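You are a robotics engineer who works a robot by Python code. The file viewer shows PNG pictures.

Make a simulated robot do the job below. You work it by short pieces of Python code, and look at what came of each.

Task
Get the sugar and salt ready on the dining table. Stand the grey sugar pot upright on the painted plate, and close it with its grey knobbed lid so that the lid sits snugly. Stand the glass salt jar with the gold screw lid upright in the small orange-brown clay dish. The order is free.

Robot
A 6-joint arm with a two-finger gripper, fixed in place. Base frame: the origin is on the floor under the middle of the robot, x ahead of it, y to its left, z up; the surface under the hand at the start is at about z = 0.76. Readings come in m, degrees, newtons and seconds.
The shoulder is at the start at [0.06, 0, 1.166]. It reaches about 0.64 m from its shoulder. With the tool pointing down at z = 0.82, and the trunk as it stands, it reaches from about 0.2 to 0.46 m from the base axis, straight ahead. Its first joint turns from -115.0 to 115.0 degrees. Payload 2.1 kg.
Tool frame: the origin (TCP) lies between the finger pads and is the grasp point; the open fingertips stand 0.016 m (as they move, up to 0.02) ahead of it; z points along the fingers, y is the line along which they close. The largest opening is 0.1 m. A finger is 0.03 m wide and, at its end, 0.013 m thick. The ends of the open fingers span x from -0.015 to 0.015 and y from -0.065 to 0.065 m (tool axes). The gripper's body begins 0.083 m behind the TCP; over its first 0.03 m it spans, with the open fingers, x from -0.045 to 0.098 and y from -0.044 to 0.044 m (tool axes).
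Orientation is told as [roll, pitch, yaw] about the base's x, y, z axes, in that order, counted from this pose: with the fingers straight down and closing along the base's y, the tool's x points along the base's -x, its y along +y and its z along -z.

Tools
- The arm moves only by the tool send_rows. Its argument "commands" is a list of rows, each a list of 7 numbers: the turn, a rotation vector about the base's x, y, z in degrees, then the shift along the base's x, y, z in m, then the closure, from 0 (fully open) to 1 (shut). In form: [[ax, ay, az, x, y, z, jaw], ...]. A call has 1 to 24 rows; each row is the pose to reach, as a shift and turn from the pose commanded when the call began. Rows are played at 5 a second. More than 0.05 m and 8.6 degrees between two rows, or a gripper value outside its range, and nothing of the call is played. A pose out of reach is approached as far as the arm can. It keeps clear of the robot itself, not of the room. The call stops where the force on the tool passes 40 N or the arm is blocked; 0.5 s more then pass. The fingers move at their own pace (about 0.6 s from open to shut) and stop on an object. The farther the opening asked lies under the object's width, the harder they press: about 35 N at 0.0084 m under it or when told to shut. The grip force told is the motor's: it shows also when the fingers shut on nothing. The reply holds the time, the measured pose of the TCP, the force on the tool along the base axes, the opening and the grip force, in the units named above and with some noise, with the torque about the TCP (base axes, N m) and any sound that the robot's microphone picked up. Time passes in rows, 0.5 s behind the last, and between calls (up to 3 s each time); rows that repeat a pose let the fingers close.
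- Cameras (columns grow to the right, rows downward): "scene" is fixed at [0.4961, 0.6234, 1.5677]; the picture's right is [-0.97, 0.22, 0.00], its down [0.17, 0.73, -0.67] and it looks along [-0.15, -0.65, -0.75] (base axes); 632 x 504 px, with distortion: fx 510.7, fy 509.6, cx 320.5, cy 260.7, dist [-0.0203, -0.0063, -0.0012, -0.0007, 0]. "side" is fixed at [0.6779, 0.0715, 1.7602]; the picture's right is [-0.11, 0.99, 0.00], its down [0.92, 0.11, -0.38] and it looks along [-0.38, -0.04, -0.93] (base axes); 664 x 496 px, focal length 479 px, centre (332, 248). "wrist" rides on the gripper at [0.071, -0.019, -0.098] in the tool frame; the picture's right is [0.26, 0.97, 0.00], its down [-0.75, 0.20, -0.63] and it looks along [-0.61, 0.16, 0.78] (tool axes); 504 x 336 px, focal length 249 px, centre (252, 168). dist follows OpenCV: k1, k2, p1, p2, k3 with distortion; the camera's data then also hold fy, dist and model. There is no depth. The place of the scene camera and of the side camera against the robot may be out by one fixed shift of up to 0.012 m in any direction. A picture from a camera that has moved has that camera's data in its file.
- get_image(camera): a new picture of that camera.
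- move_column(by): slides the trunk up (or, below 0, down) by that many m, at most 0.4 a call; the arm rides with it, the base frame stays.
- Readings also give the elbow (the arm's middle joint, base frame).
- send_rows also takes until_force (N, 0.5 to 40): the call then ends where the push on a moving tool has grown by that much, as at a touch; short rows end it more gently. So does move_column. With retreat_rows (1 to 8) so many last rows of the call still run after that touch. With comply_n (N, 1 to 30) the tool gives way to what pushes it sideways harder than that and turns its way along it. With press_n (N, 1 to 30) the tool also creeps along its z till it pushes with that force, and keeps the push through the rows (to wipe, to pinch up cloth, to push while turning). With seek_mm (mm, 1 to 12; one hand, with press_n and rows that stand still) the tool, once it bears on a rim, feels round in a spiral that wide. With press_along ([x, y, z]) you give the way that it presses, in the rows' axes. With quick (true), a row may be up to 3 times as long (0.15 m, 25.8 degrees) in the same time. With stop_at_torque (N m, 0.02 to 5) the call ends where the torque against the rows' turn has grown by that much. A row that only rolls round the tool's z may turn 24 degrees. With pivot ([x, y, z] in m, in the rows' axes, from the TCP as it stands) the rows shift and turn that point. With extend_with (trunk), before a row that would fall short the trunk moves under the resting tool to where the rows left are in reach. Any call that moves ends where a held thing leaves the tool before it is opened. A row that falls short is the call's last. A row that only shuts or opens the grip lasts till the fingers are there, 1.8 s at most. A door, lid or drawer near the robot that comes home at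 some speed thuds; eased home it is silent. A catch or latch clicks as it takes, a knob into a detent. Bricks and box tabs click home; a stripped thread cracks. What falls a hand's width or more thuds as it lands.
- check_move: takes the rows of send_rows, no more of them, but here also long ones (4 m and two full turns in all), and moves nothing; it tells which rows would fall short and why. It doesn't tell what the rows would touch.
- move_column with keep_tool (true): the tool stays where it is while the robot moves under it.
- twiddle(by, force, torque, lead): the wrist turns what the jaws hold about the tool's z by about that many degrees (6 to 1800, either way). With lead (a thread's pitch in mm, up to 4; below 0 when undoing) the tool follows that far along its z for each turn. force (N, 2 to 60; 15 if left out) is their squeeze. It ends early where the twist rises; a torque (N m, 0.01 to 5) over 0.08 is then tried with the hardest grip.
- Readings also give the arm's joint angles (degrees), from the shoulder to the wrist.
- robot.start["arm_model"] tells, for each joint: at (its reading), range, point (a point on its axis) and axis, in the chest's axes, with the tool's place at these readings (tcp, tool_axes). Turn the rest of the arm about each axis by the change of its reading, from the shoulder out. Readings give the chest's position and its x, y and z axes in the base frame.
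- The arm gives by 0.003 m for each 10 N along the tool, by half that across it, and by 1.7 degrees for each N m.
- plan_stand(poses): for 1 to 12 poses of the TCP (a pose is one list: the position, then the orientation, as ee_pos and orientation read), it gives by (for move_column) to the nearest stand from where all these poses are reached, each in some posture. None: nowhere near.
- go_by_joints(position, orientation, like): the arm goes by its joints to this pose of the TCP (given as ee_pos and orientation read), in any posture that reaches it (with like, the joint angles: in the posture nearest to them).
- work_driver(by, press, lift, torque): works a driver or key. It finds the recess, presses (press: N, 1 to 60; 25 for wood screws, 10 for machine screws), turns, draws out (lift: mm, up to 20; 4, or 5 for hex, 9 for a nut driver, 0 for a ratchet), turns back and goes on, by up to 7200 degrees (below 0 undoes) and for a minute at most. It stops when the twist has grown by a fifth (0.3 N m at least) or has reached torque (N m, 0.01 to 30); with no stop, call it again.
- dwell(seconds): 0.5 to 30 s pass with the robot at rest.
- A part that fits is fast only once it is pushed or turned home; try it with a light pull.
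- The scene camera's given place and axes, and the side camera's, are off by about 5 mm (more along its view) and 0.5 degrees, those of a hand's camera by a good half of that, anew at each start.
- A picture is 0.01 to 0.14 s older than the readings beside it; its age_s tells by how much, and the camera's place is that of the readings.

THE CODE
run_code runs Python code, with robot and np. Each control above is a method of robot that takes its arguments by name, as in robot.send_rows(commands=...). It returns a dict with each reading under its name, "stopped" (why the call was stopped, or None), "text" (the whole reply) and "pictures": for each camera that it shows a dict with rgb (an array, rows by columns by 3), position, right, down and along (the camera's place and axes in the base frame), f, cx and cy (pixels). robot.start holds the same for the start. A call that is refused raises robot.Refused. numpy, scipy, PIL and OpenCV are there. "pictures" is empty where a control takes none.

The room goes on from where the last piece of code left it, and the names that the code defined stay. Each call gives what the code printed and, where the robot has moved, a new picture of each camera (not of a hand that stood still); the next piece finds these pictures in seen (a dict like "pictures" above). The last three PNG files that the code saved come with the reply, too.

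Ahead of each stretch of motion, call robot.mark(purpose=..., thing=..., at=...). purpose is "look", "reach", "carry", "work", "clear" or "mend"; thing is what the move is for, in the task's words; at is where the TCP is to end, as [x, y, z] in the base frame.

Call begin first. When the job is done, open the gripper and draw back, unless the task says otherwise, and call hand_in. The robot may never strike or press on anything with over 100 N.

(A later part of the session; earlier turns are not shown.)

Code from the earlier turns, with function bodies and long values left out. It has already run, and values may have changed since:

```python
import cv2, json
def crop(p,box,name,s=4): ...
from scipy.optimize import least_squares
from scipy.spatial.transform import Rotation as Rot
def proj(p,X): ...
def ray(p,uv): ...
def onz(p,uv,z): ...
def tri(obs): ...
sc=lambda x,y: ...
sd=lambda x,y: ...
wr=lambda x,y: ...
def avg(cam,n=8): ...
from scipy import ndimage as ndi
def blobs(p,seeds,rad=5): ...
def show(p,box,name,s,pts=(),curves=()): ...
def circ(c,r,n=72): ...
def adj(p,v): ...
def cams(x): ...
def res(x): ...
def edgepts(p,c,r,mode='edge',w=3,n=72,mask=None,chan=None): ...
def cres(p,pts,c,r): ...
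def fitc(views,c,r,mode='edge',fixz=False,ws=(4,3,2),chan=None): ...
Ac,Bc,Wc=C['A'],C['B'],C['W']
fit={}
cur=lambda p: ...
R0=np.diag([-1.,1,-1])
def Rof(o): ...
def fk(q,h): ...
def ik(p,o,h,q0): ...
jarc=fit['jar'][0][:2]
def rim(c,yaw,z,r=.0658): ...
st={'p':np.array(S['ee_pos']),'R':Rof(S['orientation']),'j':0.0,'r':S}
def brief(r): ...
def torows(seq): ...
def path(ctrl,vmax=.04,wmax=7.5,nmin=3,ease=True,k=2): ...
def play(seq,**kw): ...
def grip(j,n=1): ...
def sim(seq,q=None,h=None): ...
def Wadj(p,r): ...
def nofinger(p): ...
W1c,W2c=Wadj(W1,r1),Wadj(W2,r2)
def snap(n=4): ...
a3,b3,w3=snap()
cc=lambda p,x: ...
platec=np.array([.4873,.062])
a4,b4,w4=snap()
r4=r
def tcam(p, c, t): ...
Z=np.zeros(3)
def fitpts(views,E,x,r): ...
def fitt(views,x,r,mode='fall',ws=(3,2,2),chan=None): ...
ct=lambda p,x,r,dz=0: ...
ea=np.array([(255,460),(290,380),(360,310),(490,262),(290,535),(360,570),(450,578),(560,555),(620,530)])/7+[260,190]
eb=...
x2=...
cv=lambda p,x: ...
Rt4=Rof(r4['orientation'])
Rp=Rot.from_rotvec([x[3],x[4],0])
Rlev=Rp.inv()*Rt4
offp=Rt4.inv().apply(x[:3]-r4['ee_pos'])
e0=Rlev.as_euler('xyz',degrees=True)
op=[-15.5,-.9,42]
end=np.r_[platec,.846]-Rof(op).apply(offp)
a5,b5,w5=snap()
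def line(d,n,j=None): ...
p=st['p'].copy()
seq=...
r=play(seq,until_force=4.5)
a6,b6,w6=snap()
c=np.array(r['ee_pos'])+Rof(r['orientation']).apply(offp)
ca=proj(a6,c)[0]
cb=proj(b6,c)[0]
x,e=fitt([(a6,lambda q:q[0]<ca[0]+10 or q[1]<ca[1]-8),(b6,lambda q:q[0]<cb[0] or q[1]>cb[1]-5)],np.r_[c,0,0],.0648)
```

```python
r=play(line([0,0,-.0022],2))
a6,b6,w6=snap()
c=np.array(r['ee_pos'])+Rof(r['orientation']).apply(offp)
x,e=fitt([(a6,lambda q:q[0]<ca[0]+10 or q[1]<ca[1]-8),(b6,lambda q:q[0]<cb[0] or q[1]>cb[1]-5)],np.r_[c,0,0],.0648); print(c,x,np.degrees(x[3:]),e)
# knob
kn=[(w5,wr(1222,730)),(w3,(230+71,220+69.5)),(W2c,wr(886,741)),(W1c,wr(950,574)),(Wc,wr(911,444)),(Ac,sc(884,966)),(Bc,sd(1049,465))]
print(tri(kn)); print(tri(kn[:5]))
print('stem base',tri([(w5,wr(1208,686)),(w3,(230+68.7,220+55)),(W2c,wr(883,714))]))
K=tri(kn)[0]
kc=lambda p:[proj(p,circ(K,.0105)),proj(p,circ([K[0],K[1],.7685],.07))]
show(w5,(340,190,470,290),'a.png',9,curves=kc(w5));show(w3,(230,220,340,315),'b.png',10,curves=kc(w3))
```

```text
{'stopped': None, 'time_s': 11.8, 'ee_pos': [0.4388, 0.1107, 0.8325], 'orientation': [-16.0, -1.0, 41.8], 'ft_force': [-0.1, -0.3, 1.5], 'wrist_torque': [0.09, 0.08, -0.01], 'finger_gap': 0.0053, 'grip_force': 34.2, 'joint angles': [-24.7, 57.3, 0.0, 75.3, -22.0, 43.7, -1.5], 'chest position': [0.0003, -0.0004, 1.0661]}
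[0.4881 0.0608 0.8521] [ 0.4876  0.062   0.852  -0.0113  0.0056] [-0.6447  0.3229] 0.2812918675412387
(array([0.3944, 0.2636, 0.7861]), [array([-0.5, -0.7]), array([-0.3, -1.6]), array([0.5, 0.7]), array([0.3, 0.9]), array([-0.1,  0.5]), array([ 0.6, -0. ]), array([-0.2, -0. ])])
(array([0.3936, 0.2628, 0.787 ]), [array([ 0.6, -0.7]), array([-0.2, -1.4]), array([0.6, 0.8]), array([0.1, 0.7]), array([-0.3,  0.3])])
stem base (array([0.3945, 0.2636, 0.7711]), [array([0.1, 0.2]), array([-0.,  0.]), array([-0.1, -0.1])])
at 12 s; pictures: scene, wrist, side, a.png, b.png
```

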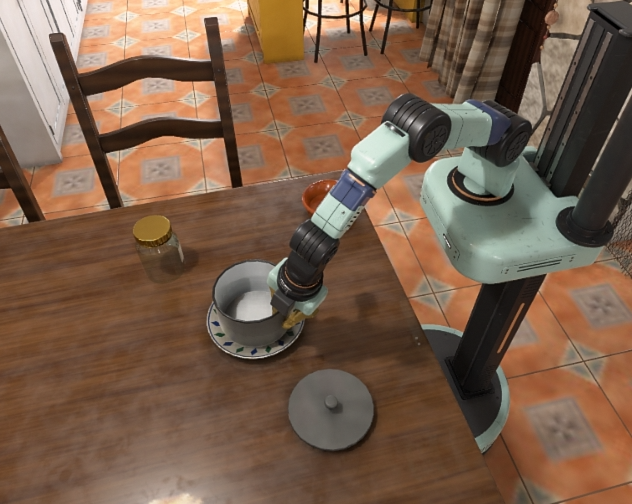

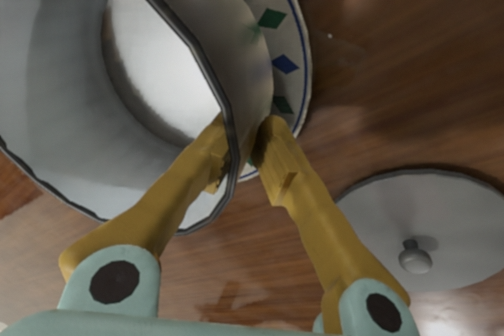

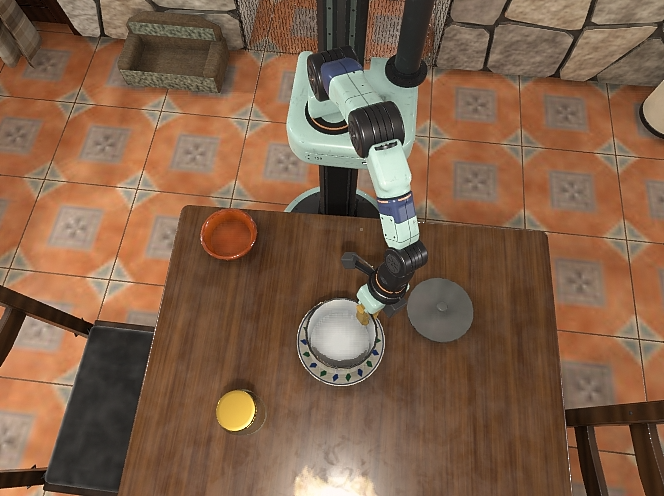

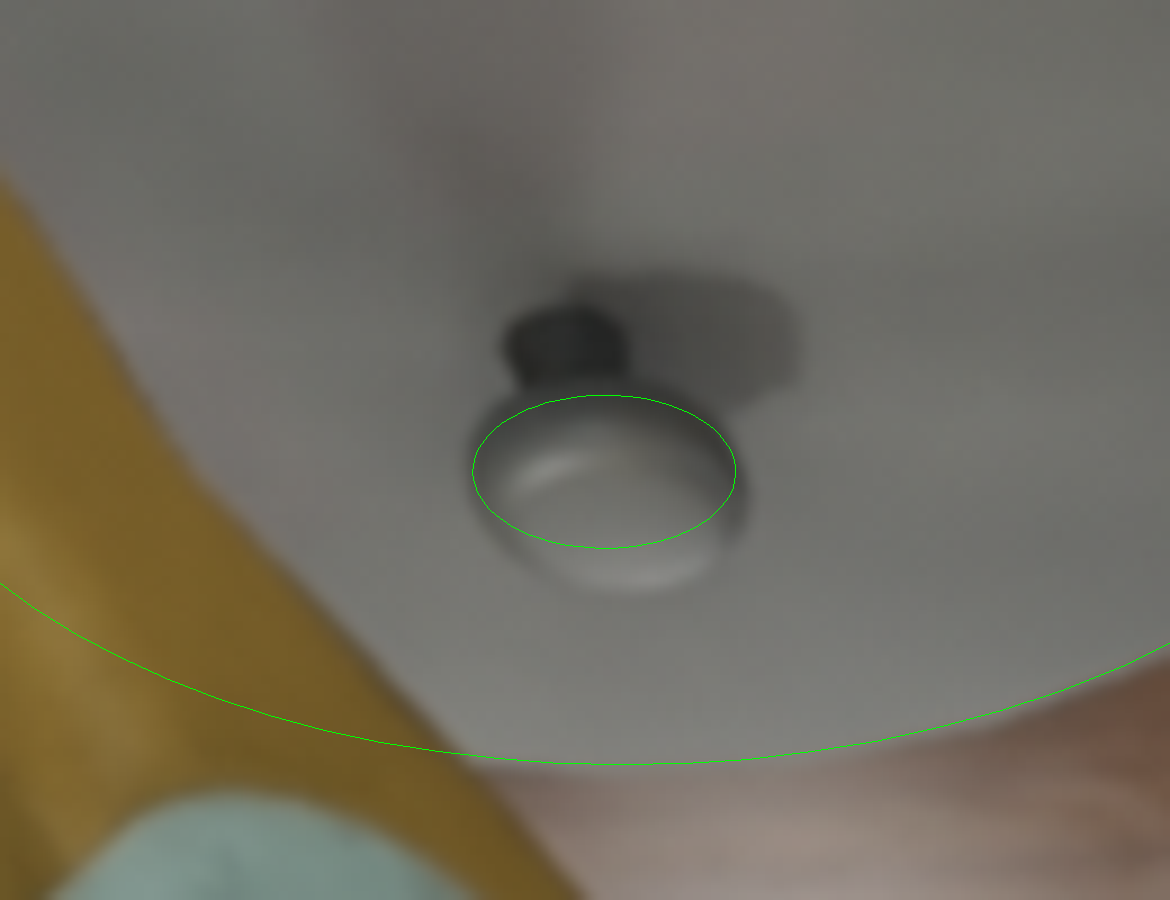

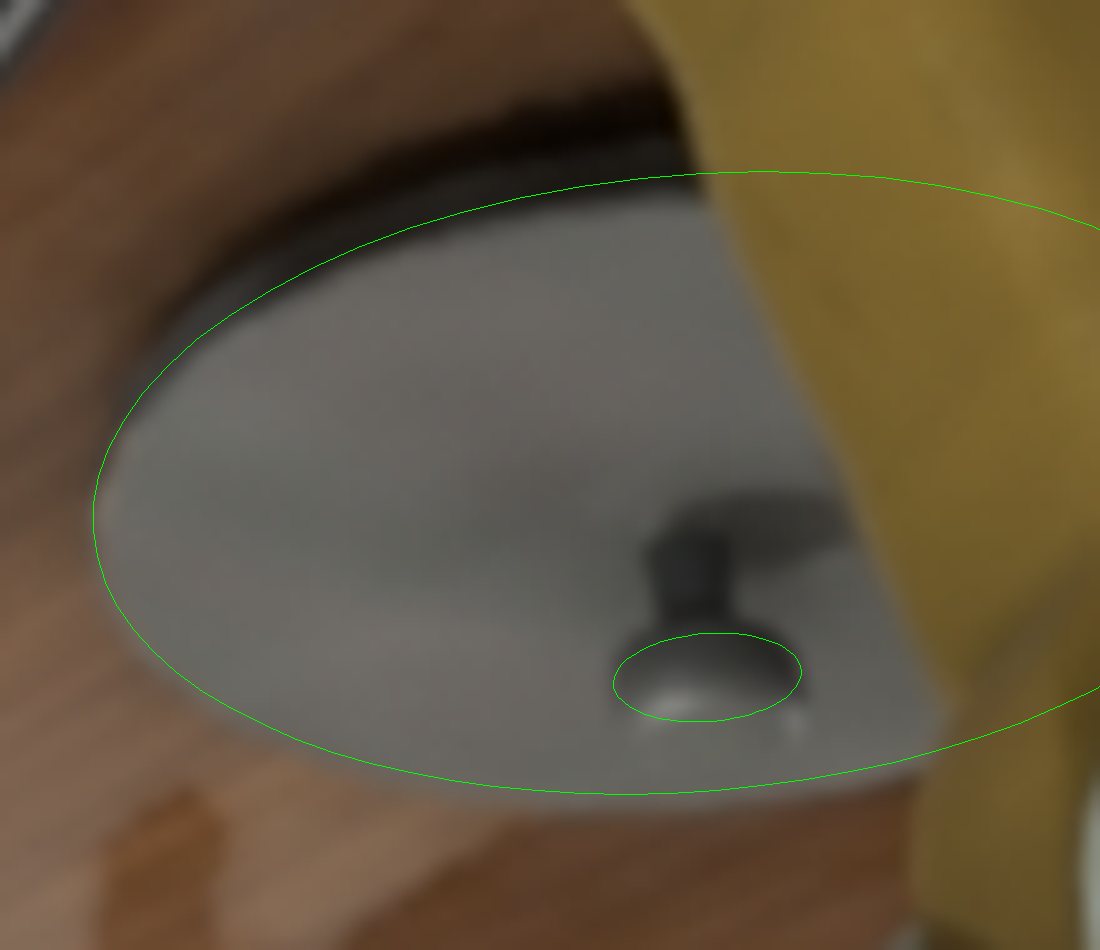

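```python
p=st['p'].copy(); o=st['R'].as_euler('xyz',degrees=True)
robot.mark(purpose='clear',thing='grey sugar pot',at=[float(p[0]),float(p[1]),.89])
r=grip(.56)
K=np.array([.3944,.2636,.7875]); ol=[0,-10,38]
zl=Rof(ol).apply([0,0,-1]); gl=K-zl*.0092; print(gl)
pre=gl-zl*.04
robot.mark(purpose='reach',thing='grey knobbed lid',at=[float(a) for a in gl])
seq=path([[p[0],p[1],.895,o[0]+3,o[1],o[2],.56],[p[0]-.015,p[1]+.04,.905,-8,-5,40,.56],[*(gl-zl*.09),*ol,.54],[*pre,*ol,.54]],vmax=.03)
sim(seq); print(robot.check_move(commands=torows(seq))['text'])
r=play(seq)
a7,b7,w7=snap(8); r7=r
xpot,e=fitt([(a7,None),(b7,None)],x,.0648); print(xpot,np.degrees(xpot[3:]),e)
print(fitc([(w7,nofinger(w7))],[*K[:2],.769],.07,'fall',chan=[-.3,0,1],fixz=True)[0])
show(w7,(0,0,504,336),'a.png',3,curves=kc(w7));show(a7,(190,230,350,370),'b.png',7,curves=cv(a7,xpot))
```

```text
{'stopped': None, 'time_s': 13.4, 'ee_pos': [0.4384, 0.1112, 0.8329], 'orientation': [-15.8, -0.9, 41.8], 'ft_force': [0.6, 0.3, 0.4], 'wrist_torque': [0.0, 0.0, 0.02], 'finger_gap': 0.044, 'grip_force': 0.1, 'joint angles': [-24.7, 57.3, 0.0, 75.1, -21.6, 44.1, -1.9], 'chest position': [0.0005, -0.0001, 1.0659]}
[0.3931 0.2626 0.7966]
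[0.438 0.111 0.843] [-15.2  -0.9  41.9] 0.56 [-24.  56.   0.  75. -20.  46.  -4.] 0.0
[0.438 0.113 0.866] [-13.8  -1.1  41.8] 0.56 [-24.  52.   0.  74. -17.  49.  -7.] 0.0
[0.435 0.121 0.892] [-11.8  -1.9  41.4] 0.56 [-24.  49.   0.  73. -13.  54. -10.] 0.0
[0.426 0.143 0.902] [-9.  -4.  40.5] 0.56 [-26.  47.  -0.  74. -10.  54.  -9.] 0.0
[0.416 0.169 0.9  ] [-6.7 -5.7 39.7] 0.56 [-28.  46.   0.  75.  -7.  53.  -7.] 0.0
[0.406 0.193 0.897] [-4.7 -7.1 39.2] 0.55 [-31.  47.   0.  75.  -5.  51.  -5.] 0.0
[0.396 0.218 0.891] [-2.8 -8.3 38.7] 0.55 [-34.  48.   0.  75.  -3.  49.  -3.] 0.0
[0.388 0.24  0.877] [-1.1 -9.3 38.3] 0.54 [-37.  50.   0.  74.  -1.  47.  -1.] 0.0
[0.386 0.253 0.857] [-0.2 -9.9 38.1] 0.54 [-38.  54.   0.  72.  -0.  44.   0.] 0.0
[0.387 0.258 0.842] [ -0. -10.  38.] 0.54 [-38.  58.  -0.  70.  -0.  42.   0.] 0.0
[0.388 0.258 0.836] [  0. -10.  38.] 0.54 [-38.  59.  -0.  70.  -0.  42.   0.] 0.0
every row is in reach
{'stopped': None, 'time_s': 16.0, 'ee_pos': [0.3879, 0.2574, 0.8352], 'orientation': [0.1, -10.1, 38.0], 'ft_force': [0.1, -0.1, -0.8], 'wrist_torque': [0.02, 0.01, 0.0], 'finger_gap': 0.0466, 'grip_force': 0.0, 'joint angles': [-38.1, 58.6, 0.0, 70.3, 0.1, 41.1, 0.0], 'chest position': [0.0005, -0.0001, 1.0659]}
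[ 0.4875  0.0619  0.8519 -0.0057  0.0069] [-0.3289  0.3962] 0.2004064220742976
[0.396  0.2642 0.769  0.0693]
at 16 s; pictures: scene, wrist, side, a.png, b.png
```

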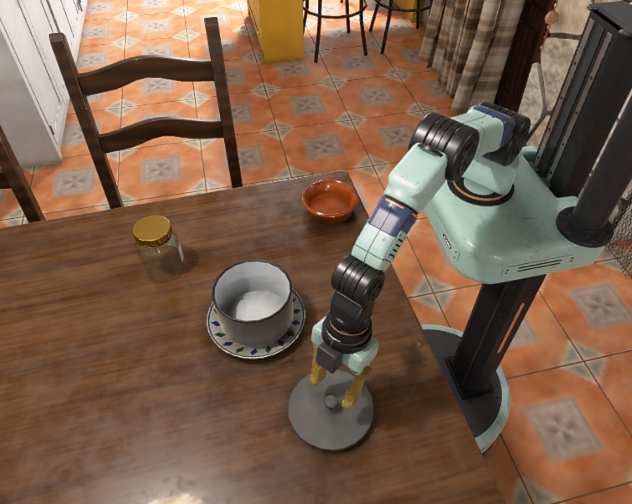

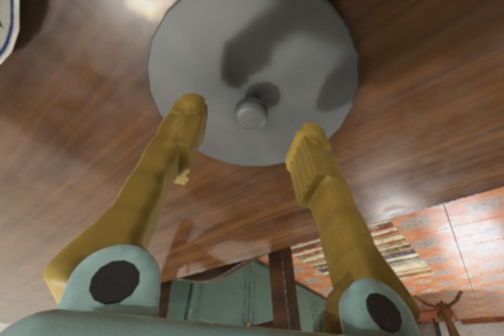

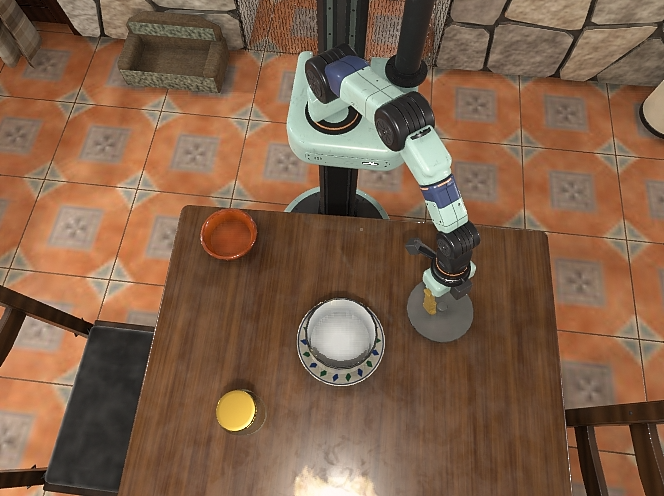

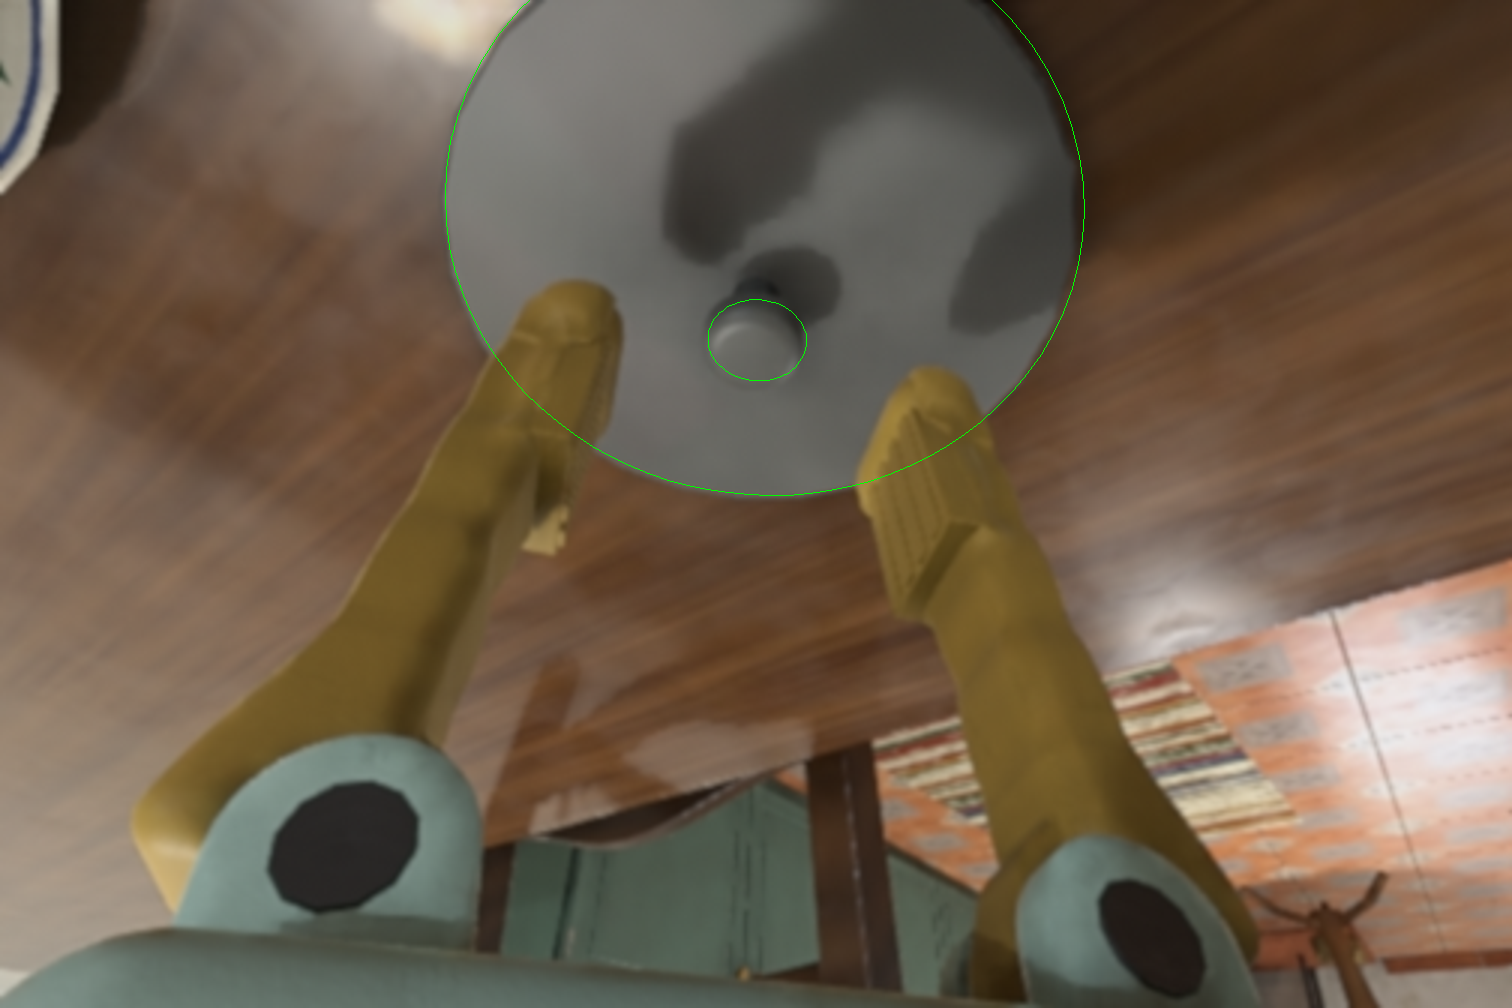

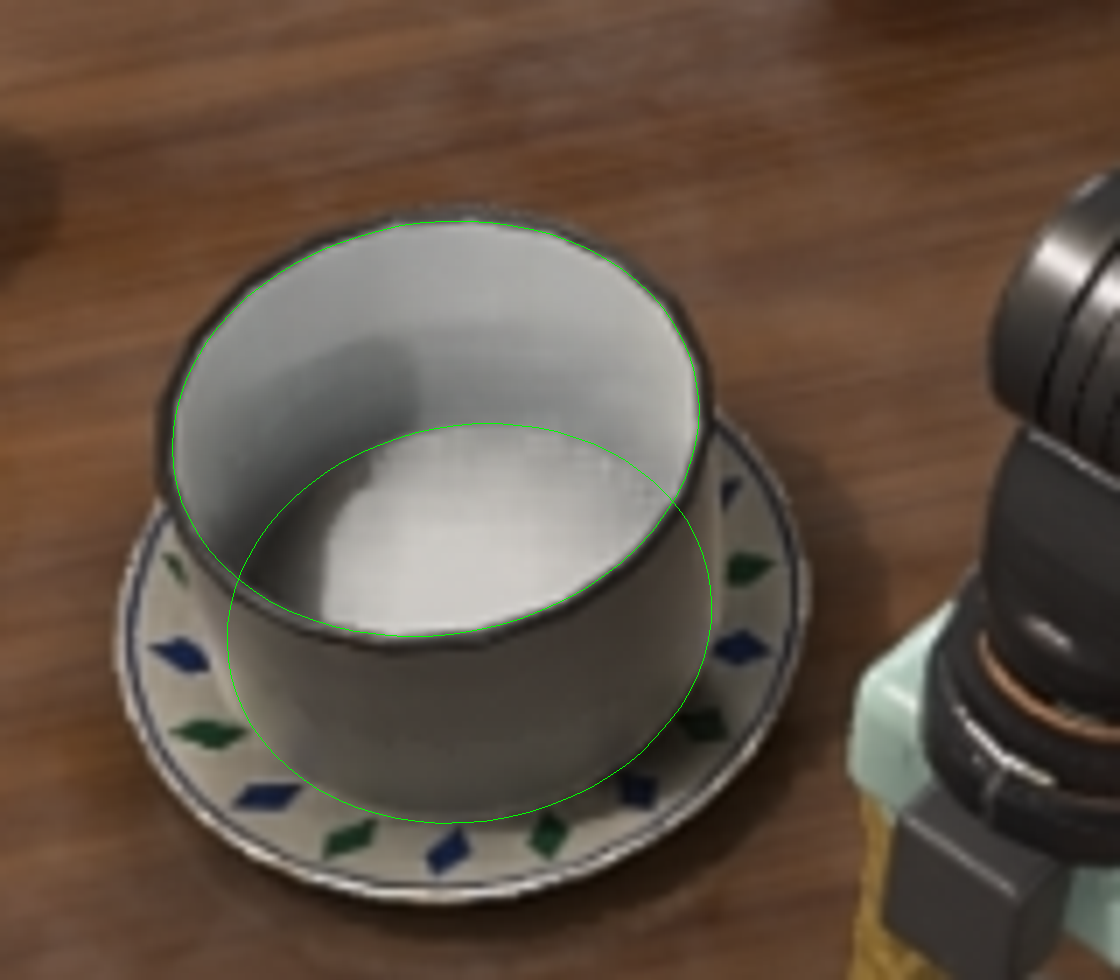

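```python
gl2=gl+[0,.0005,.0006]
r=play(path([[*gl2,*ol,.6]],vmax=.02))
r=grip(1.0)
a8,b8,w8=snap(); r8=r
def notrobot(p):
    hsv=cv2.cvtColor(np.clip(p['rgb'],0,255).astype(np.uint8),cv2.COLOR_RGB2HSV)
    rr=st['r']; Rm=Rof(rr['orientation']).as_matrix()@R0; t=np.array(rr['ee_pos']); m=np.zeros(hsv.shape[:2],np.uint8); g=rr['finger_gap']/2
    import itertools
    for box in ([(-.016,.016),(-g-.015,g+.015),(-.03,.021)],[(-.016,.016),(-.05,.05),(-.1,-.05)],[(-.058,.04),(-.056,.056),(-.25,-.085)],[(0,.1),(-.04,.005),(-.14,-.083)]):
        Pp=proj(p,np.array(list(itertools.product(*box)))@Rm.T+t); cv2.fillConvexPoly(m,cv2.convexHull(Pp.astype(np.int32)),1)
    m=ndi.binary_dilation(m,iterations=2)
    return lambda q: not m[int(q[1]),int(q[0])]
xl,e=fitt([(a8,notrobot(a8)),(b8,notrobot(b8))],np.r_[fit['lid'][0][:3],0,0],.0698,chan=[-.3,0,1]); print(xl,np.degrees(xl[3:]),e)
print(fitt([(Ac,None),(Bc,None)],np.r_[fit['lid'][0][:3],0,0],.0698,chan=[-.3,0,1]))
print(fitt([(w8,nofinger(w8))],np.r_[.395,.264,.769,0,0],.0695,chan=[-.3,0,1],ws=(5,4,3)))
show(w8,(0,0,504,336),'a.png',3,curves=kc(w8));show(a8,(270,320,400,460),'b.png',7,curves=[ct(a8,xl,.0698)])
```

```text
{'stopped': None, 'time_s': 17.5, 'ee_pos': [0.3925, 0.263, 0.7969], 'orientation': [0.1, -9.9, 38.0], 'ft_force': [-0.3, -0.1, -0.2], 'wrist_torque': [0.0, -0.02, -0.02], 'finger_gap': 0.039, 'grip_force': 0.0, 'joint angles': [-38.3, 67.7, 0.0, 62.9, 0.0, 39.5, 0.3], 'chest position': [0.0006, -0.0, 1.0659]}
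{'stopped': None, 'time_s': 18.1, 'ee_pos': [0.3915, 0.2636, 0.7966], 'orientation': [0.1, -9.8, 38.0], 'ft_force': [0.3, -0.2, 0.7], 'wrist_torque': [-0.01, -0.02, 0.0], 'finger_gap': 0.0164, 'grip_force': 34.6, 'joint angles': [-38.3, 67.8, 0.0, 62.7, -0.1, 39.6, 0.3], 'chest position': [0.0007, 0.0001, 1.0659]}
[ 0.3955  0.2643  0.7675  0.0249 -0.0361] [ 1.4281 -2.0662] 0.19733663400437484
(array([ 0.3954,  0.2641,  0.7666, -0.0072, -0.0092]), np.float64(0.1064962677599737))
(array([ 0.3955,  0.2649,  0.7703,  0.0194, -0.0319]), np.float64(0.24195516843046813))
at 18 s; pictures: scene, wrist, side, a.png, b.png
```

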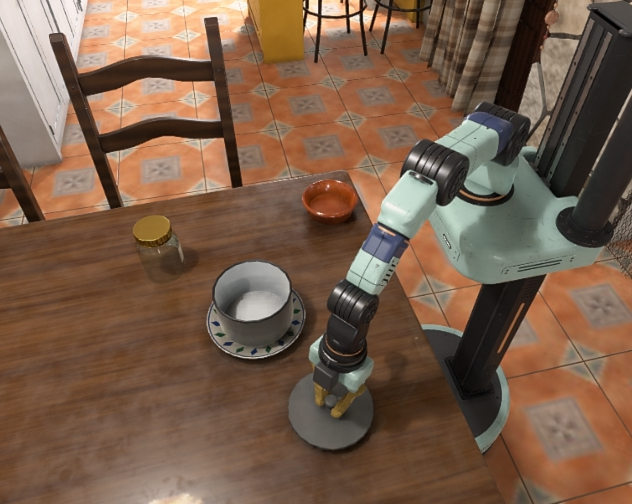

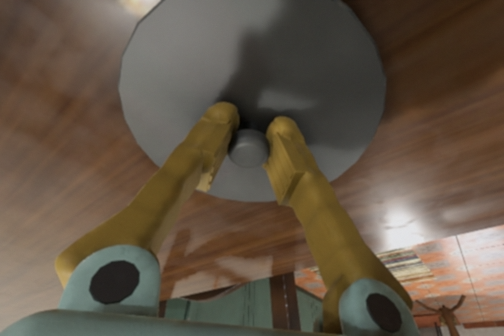

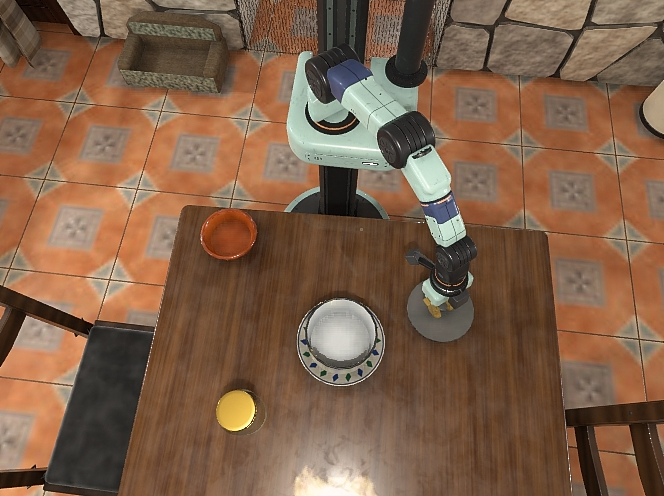

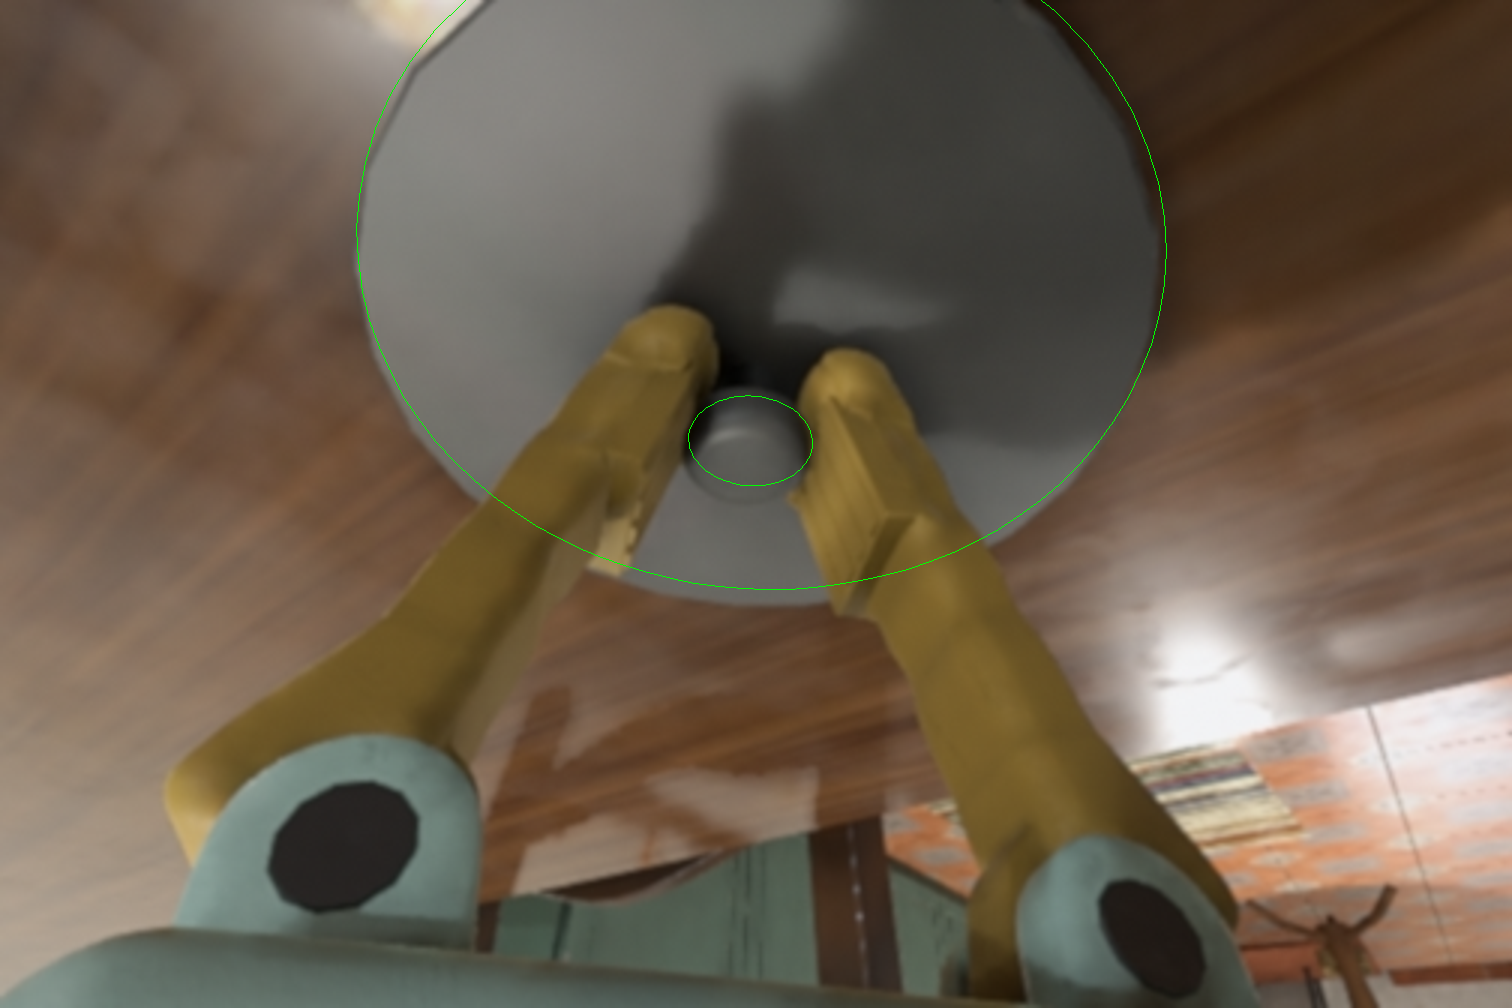

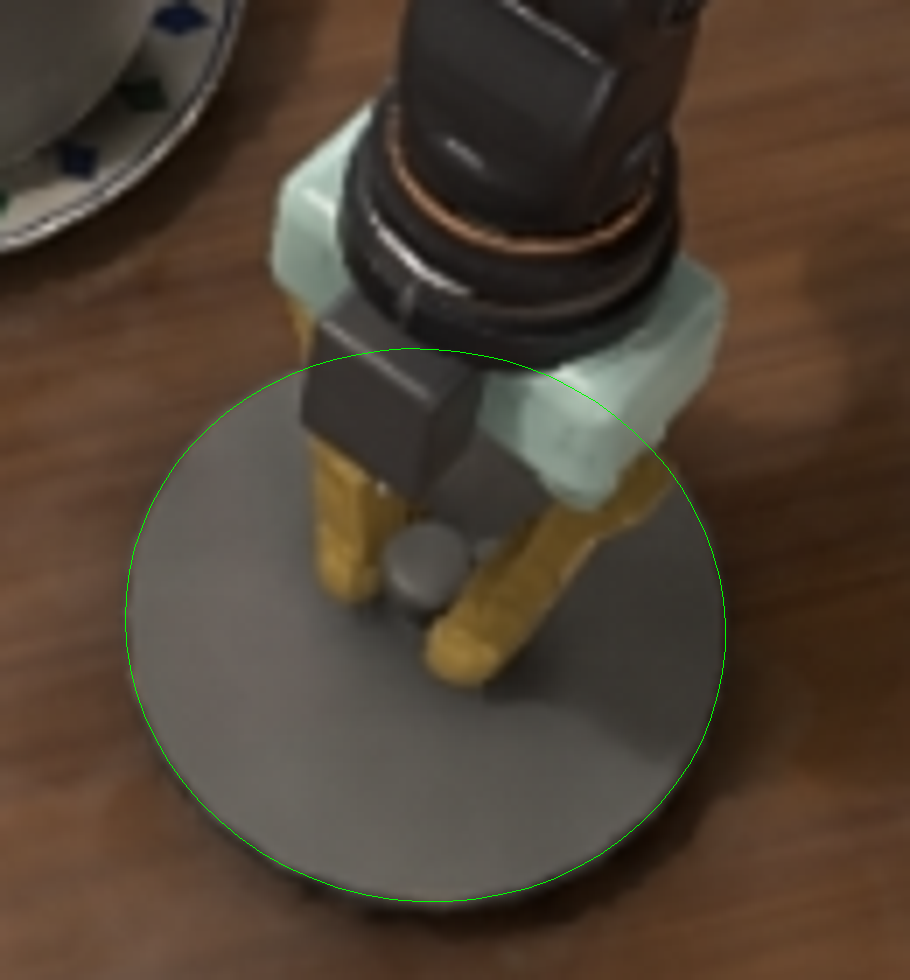

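```python
offl=Rof(r8['orientation']).inv().apply(xl[:3]-r8['ee_pos']); print(offl)
o2=[0,-8,8]
off=Rof(o2).apply(offl); t=np.r_[xpot[:2]-off[:2],.908]; print(off,t)
robot.mark(purpose='carry',thing='grey knobbed lid',at=[float(t[0]),float(t[1]),.887])
p=st['p']
seq=path([[p[0],p[1],.90,0,-9,38,1],[.42,.205,.932,0,-8.5,29,1],[t[0],t[1],.932,*o2,1],[*t,*o2,1]],vmax=.03)
sim(seq); m=robot.check_move(commands=torows(seq))['text']; print(m)
if 'every row' in m:
    r=play(seq)
    a9,b9,w9=snap(8); r9=r
    c=np.array(r['ee_pos'])+Rof(r['orientation']).apply(offl); x=np.r_[c,0,0]; print(c)
    show(a9,(190,210,350,370),'a.png',7,curves=[ct(a9,x,.0698)]);show(w9,(0,0,504,336),'b.png',3,curves=[ct(w9,x+[0,0,.0025,0,0],.0698)]);show(b9,(280,270,410,400),'c.png',8,curves=[ct(b9,x,.0698)])
```

```text
[-0.0014 -0.002  -0.0293]
[ 0.0029 -0.0016 -0.0292] [0.4846 0.0635 0.908 ]
[0.393 0.263 0.809] [ 0.  -9.9 38. ] 1.0 [-38.  65.   0.  63.  -0.  41.   0.] 0.0
[0.394 0.262 0.835] [-0.  -9.6 37.8] 1.0 [-38.  61.   0.  64.  -0.  45.   0.] 0.0
[0.395 0.259 0.864] [ 0.  -9.3 37.3] 1.0 [-38.  57.   0.  64.  -0.  50.   0.] 0.0
[0.399 0.251 0.893] [-0.  -9.  36.2] 1.0 [-37.  53.   0.  63.  -0.  55.   1.] 0.0
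[0.406 0.235 0.916] [ 0.  -8.8 33.6] 1.0 [-34.  50.   0.  62.  -0.  59.   1.] 0.0
[0.418 0.209 0.925] [ 0.  -8.6 29.7] 1.0 [-30.  48.   0.  63.  -0.  60.   1.] 0.0
[0.43  0.182 0.93 ] [ 0.  -8.4 25.7] 1.0 [-26.  48.   0.  63.  -0.  61.   1.] 0.0
[0.443 0.155 0.932] [-0.  -8.3 21.6] 1.0 [-22.  48.   0.  63.  -0.  61.   1.] 0.0
[0.455 0.128 0.932] [-0.  -8.2 17.6] 1.0 [-18.  49.   0.  61.  -0.  62.   0.] 0.0
[0.467 0.101 0.93 ] [-0.  -8.1 13.6] 1.0 [-14.  50.   0.  57.  -0.  64.   0.] 0.0
[0.478 0.077 0.924] [-0. -8. 10.] 1.0 [-10.  53.   0.  54.  -0.  65.   1.] 0.0
[0.484 0.065 0.914] [ 0.  -8.   8.2] 1.0 [-9. 56.  0. 52. -0. 64.  1.] 0.0
[0.485 0.064 0.908] [ 0. -8.  8.] 1.0 [-9. 56.  0. 53. -0. 63.  1.] 0.0
every row is in reach
{'stopped': None, 'time_s': 21.2, 'ee_pos': [0.4842, 0.0642, 0.9067], 'orientation': [0.2, -8.1, 8.2], 'ft_force': [0.8, -0.5, -1.0], 'wrist_torque': [0.0, 0.03, -0.03], 'finger_gap': 0.0164, 'grip_force': 34.8, 'joint angles': [-8.4, 56.0, 0.0, 53.7, 0.2, 62.3, 0.2], 'chest position': [0.0007, -0.0, 1.0659]}
[0.4872 0.0627 0.8775]
at 21 s; pictures: scene, wrist, side, a.png, b.png, c.png
```

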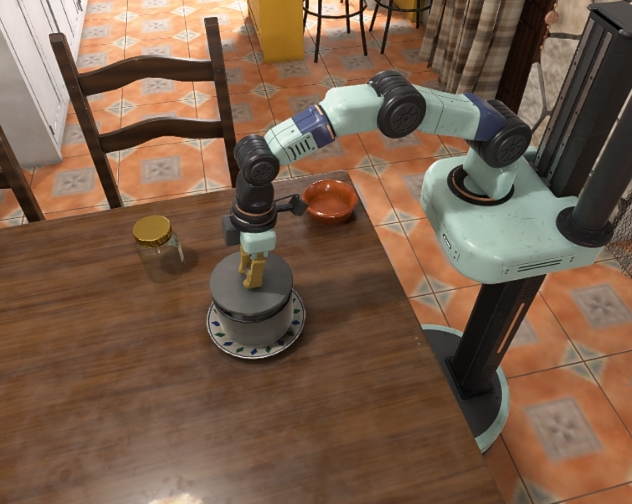

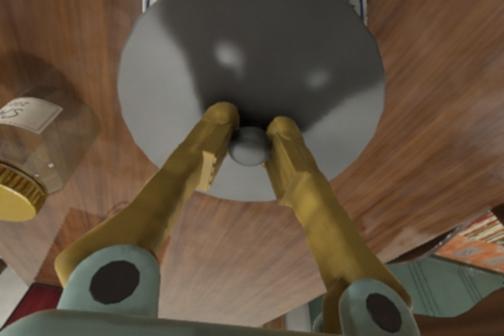

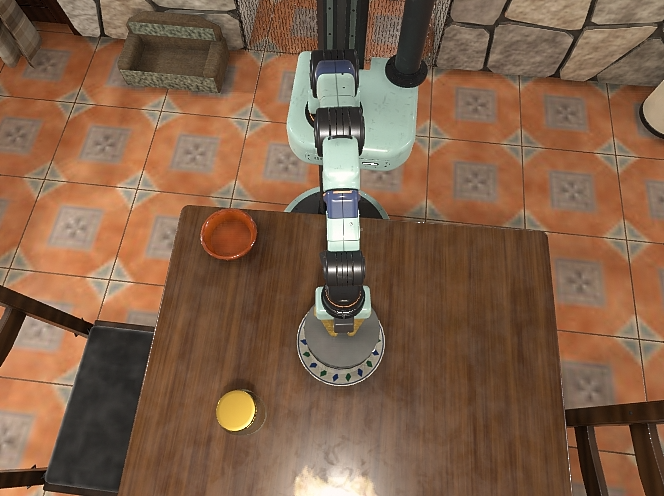

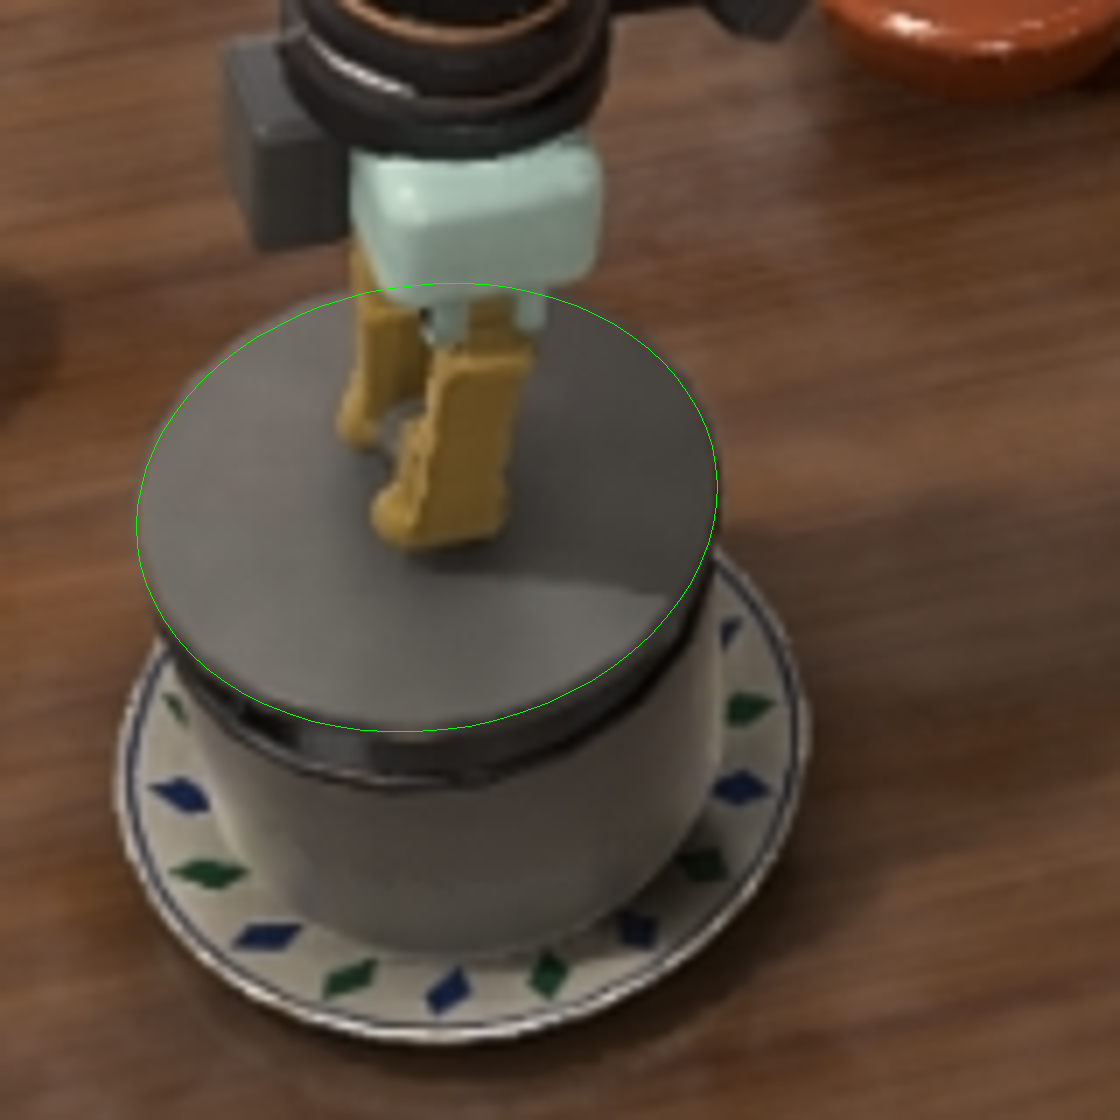

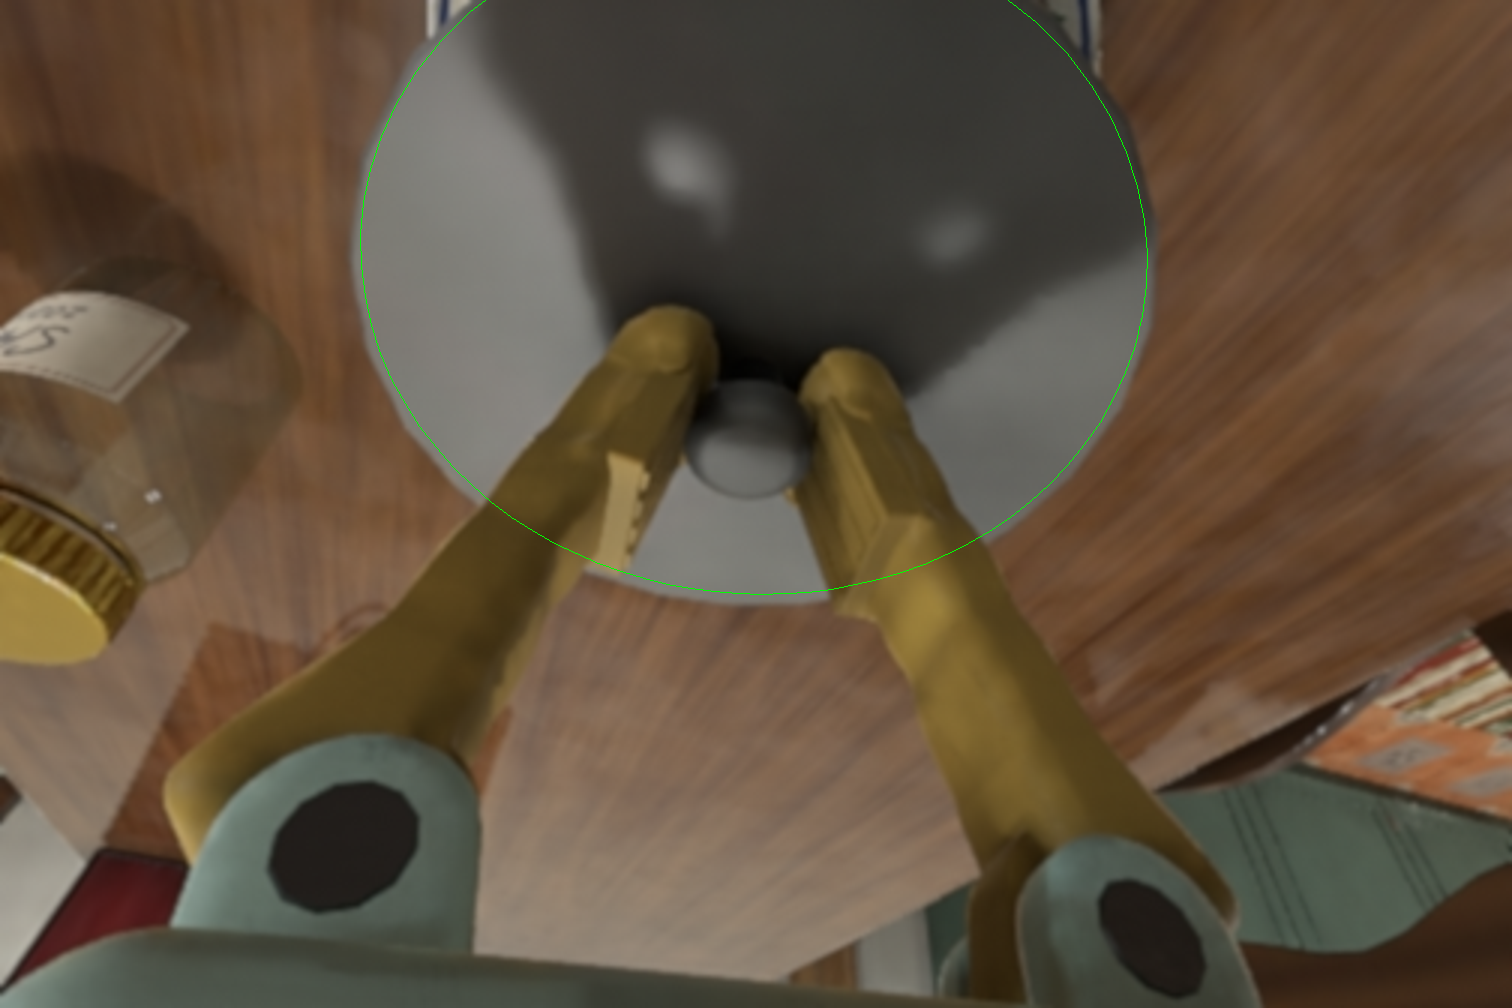

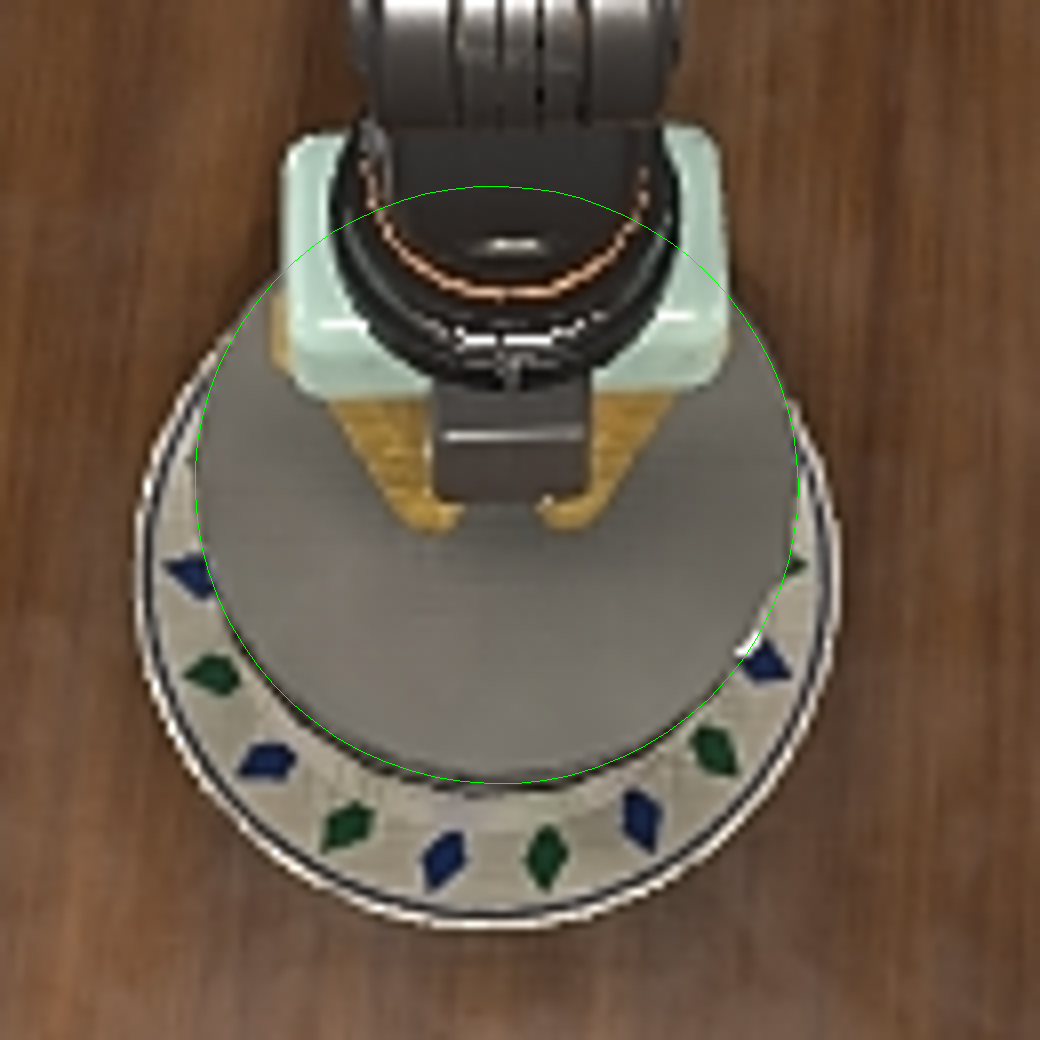

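```python
na,nb=notrobot(a9),notrobot(b9)
def lidfit(a,b,w,x):
    na,nb=notrobot(a),notrobot(b); ca=proj(a,x[:3])[0]; cb=proj(b,x[:3])[0]
    for ww in (2.5,2,1.5):
        Ea1=edgepts(tcam(a,x[:3],x[3:]),Z,.0695,'fall',ww,mask=lambda q:na(q) and q[1]<ca[1]+2,chan=[-.5,0,1])
        Ea2=edgepts(tcam(a,x[:3],x[3:]),Z,.0695,'fall',ww,mask=lambda q:na(q) and q[1]>ca[1]+12)
        Eb1=edgepts(tcam(b,x[:3],x[3:]),Z,.0695,'fall',ww,mask=lambda q:nb(q) and q[1]>cb[1]+24)
        Eb2=edgepts(tcam(b,x[:3],x[3:]),Z,.0695,'edge',ww,mask=lambda q:nb(q) and q[1]<cb[1]+10)
        x,e=fitpts([a,a,b,b],[Ea1,Ea2,Eb1,Eb2],x,.0695)
    print('fixed',x[:3],np.degrees(x[3:]),e)
    xw=None
    if w is not None:
        nf=nofinger(w); xw,e=fitt([(w,lambda q:nf(q) and q[1]>30)],x+[0,0,.0025,0,0],.0695,chan=[-.5,0,1],ws=(6,4,3)); print('wrist',xw[:3],np.degrees(xw[3:]),e)
    return x,xw
xl9,xw9=lidfit(a9,b9,w9,x); print('pot',xpot[:3],np.degrees(xpot[3:]))
print(fitt([(Ac,None),(Bc,None)],np.r_[fit['pot'][0][:3],0,0],.0648))
print(fitt([(w7,nofinger(w7))],np.r_[.395,.264,.769,0,0],.0695,chan=[-.5,0,1],ws=(5,4,3)))
jc=lambda p,c=jarc,z0=.754:[proj(p,circ([*c,z0+dz],rr)) for dz,rr in [(.123,.034),(.106,.0355),(.088,.0405),(.005,.0405)]]
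show(w9,(0,50,140,240),'a.png',7,curves=jc(w9))
```

```text
fixed [0.4872 0.062  0.8788] [-0.0082 -1.2284] 0.21995940693902172
wrist [0.4852 0.0624 0.8836] [-0.2866 -1.3166] 0.23001956379521843
pot [0.4875 0.0619 0.8519] [-0.3289  0.3962]
(array([ 0.2978,  0.0251,  0.8396,  0.0025, -0.0039]), np.float64(0.11657229266874727))
(array([ 0.3956,  0.2643,  0.7686, -0.0056, -0.0155]), np.float64(0.22002289076874))
at 21 s; pictures: a.png
```

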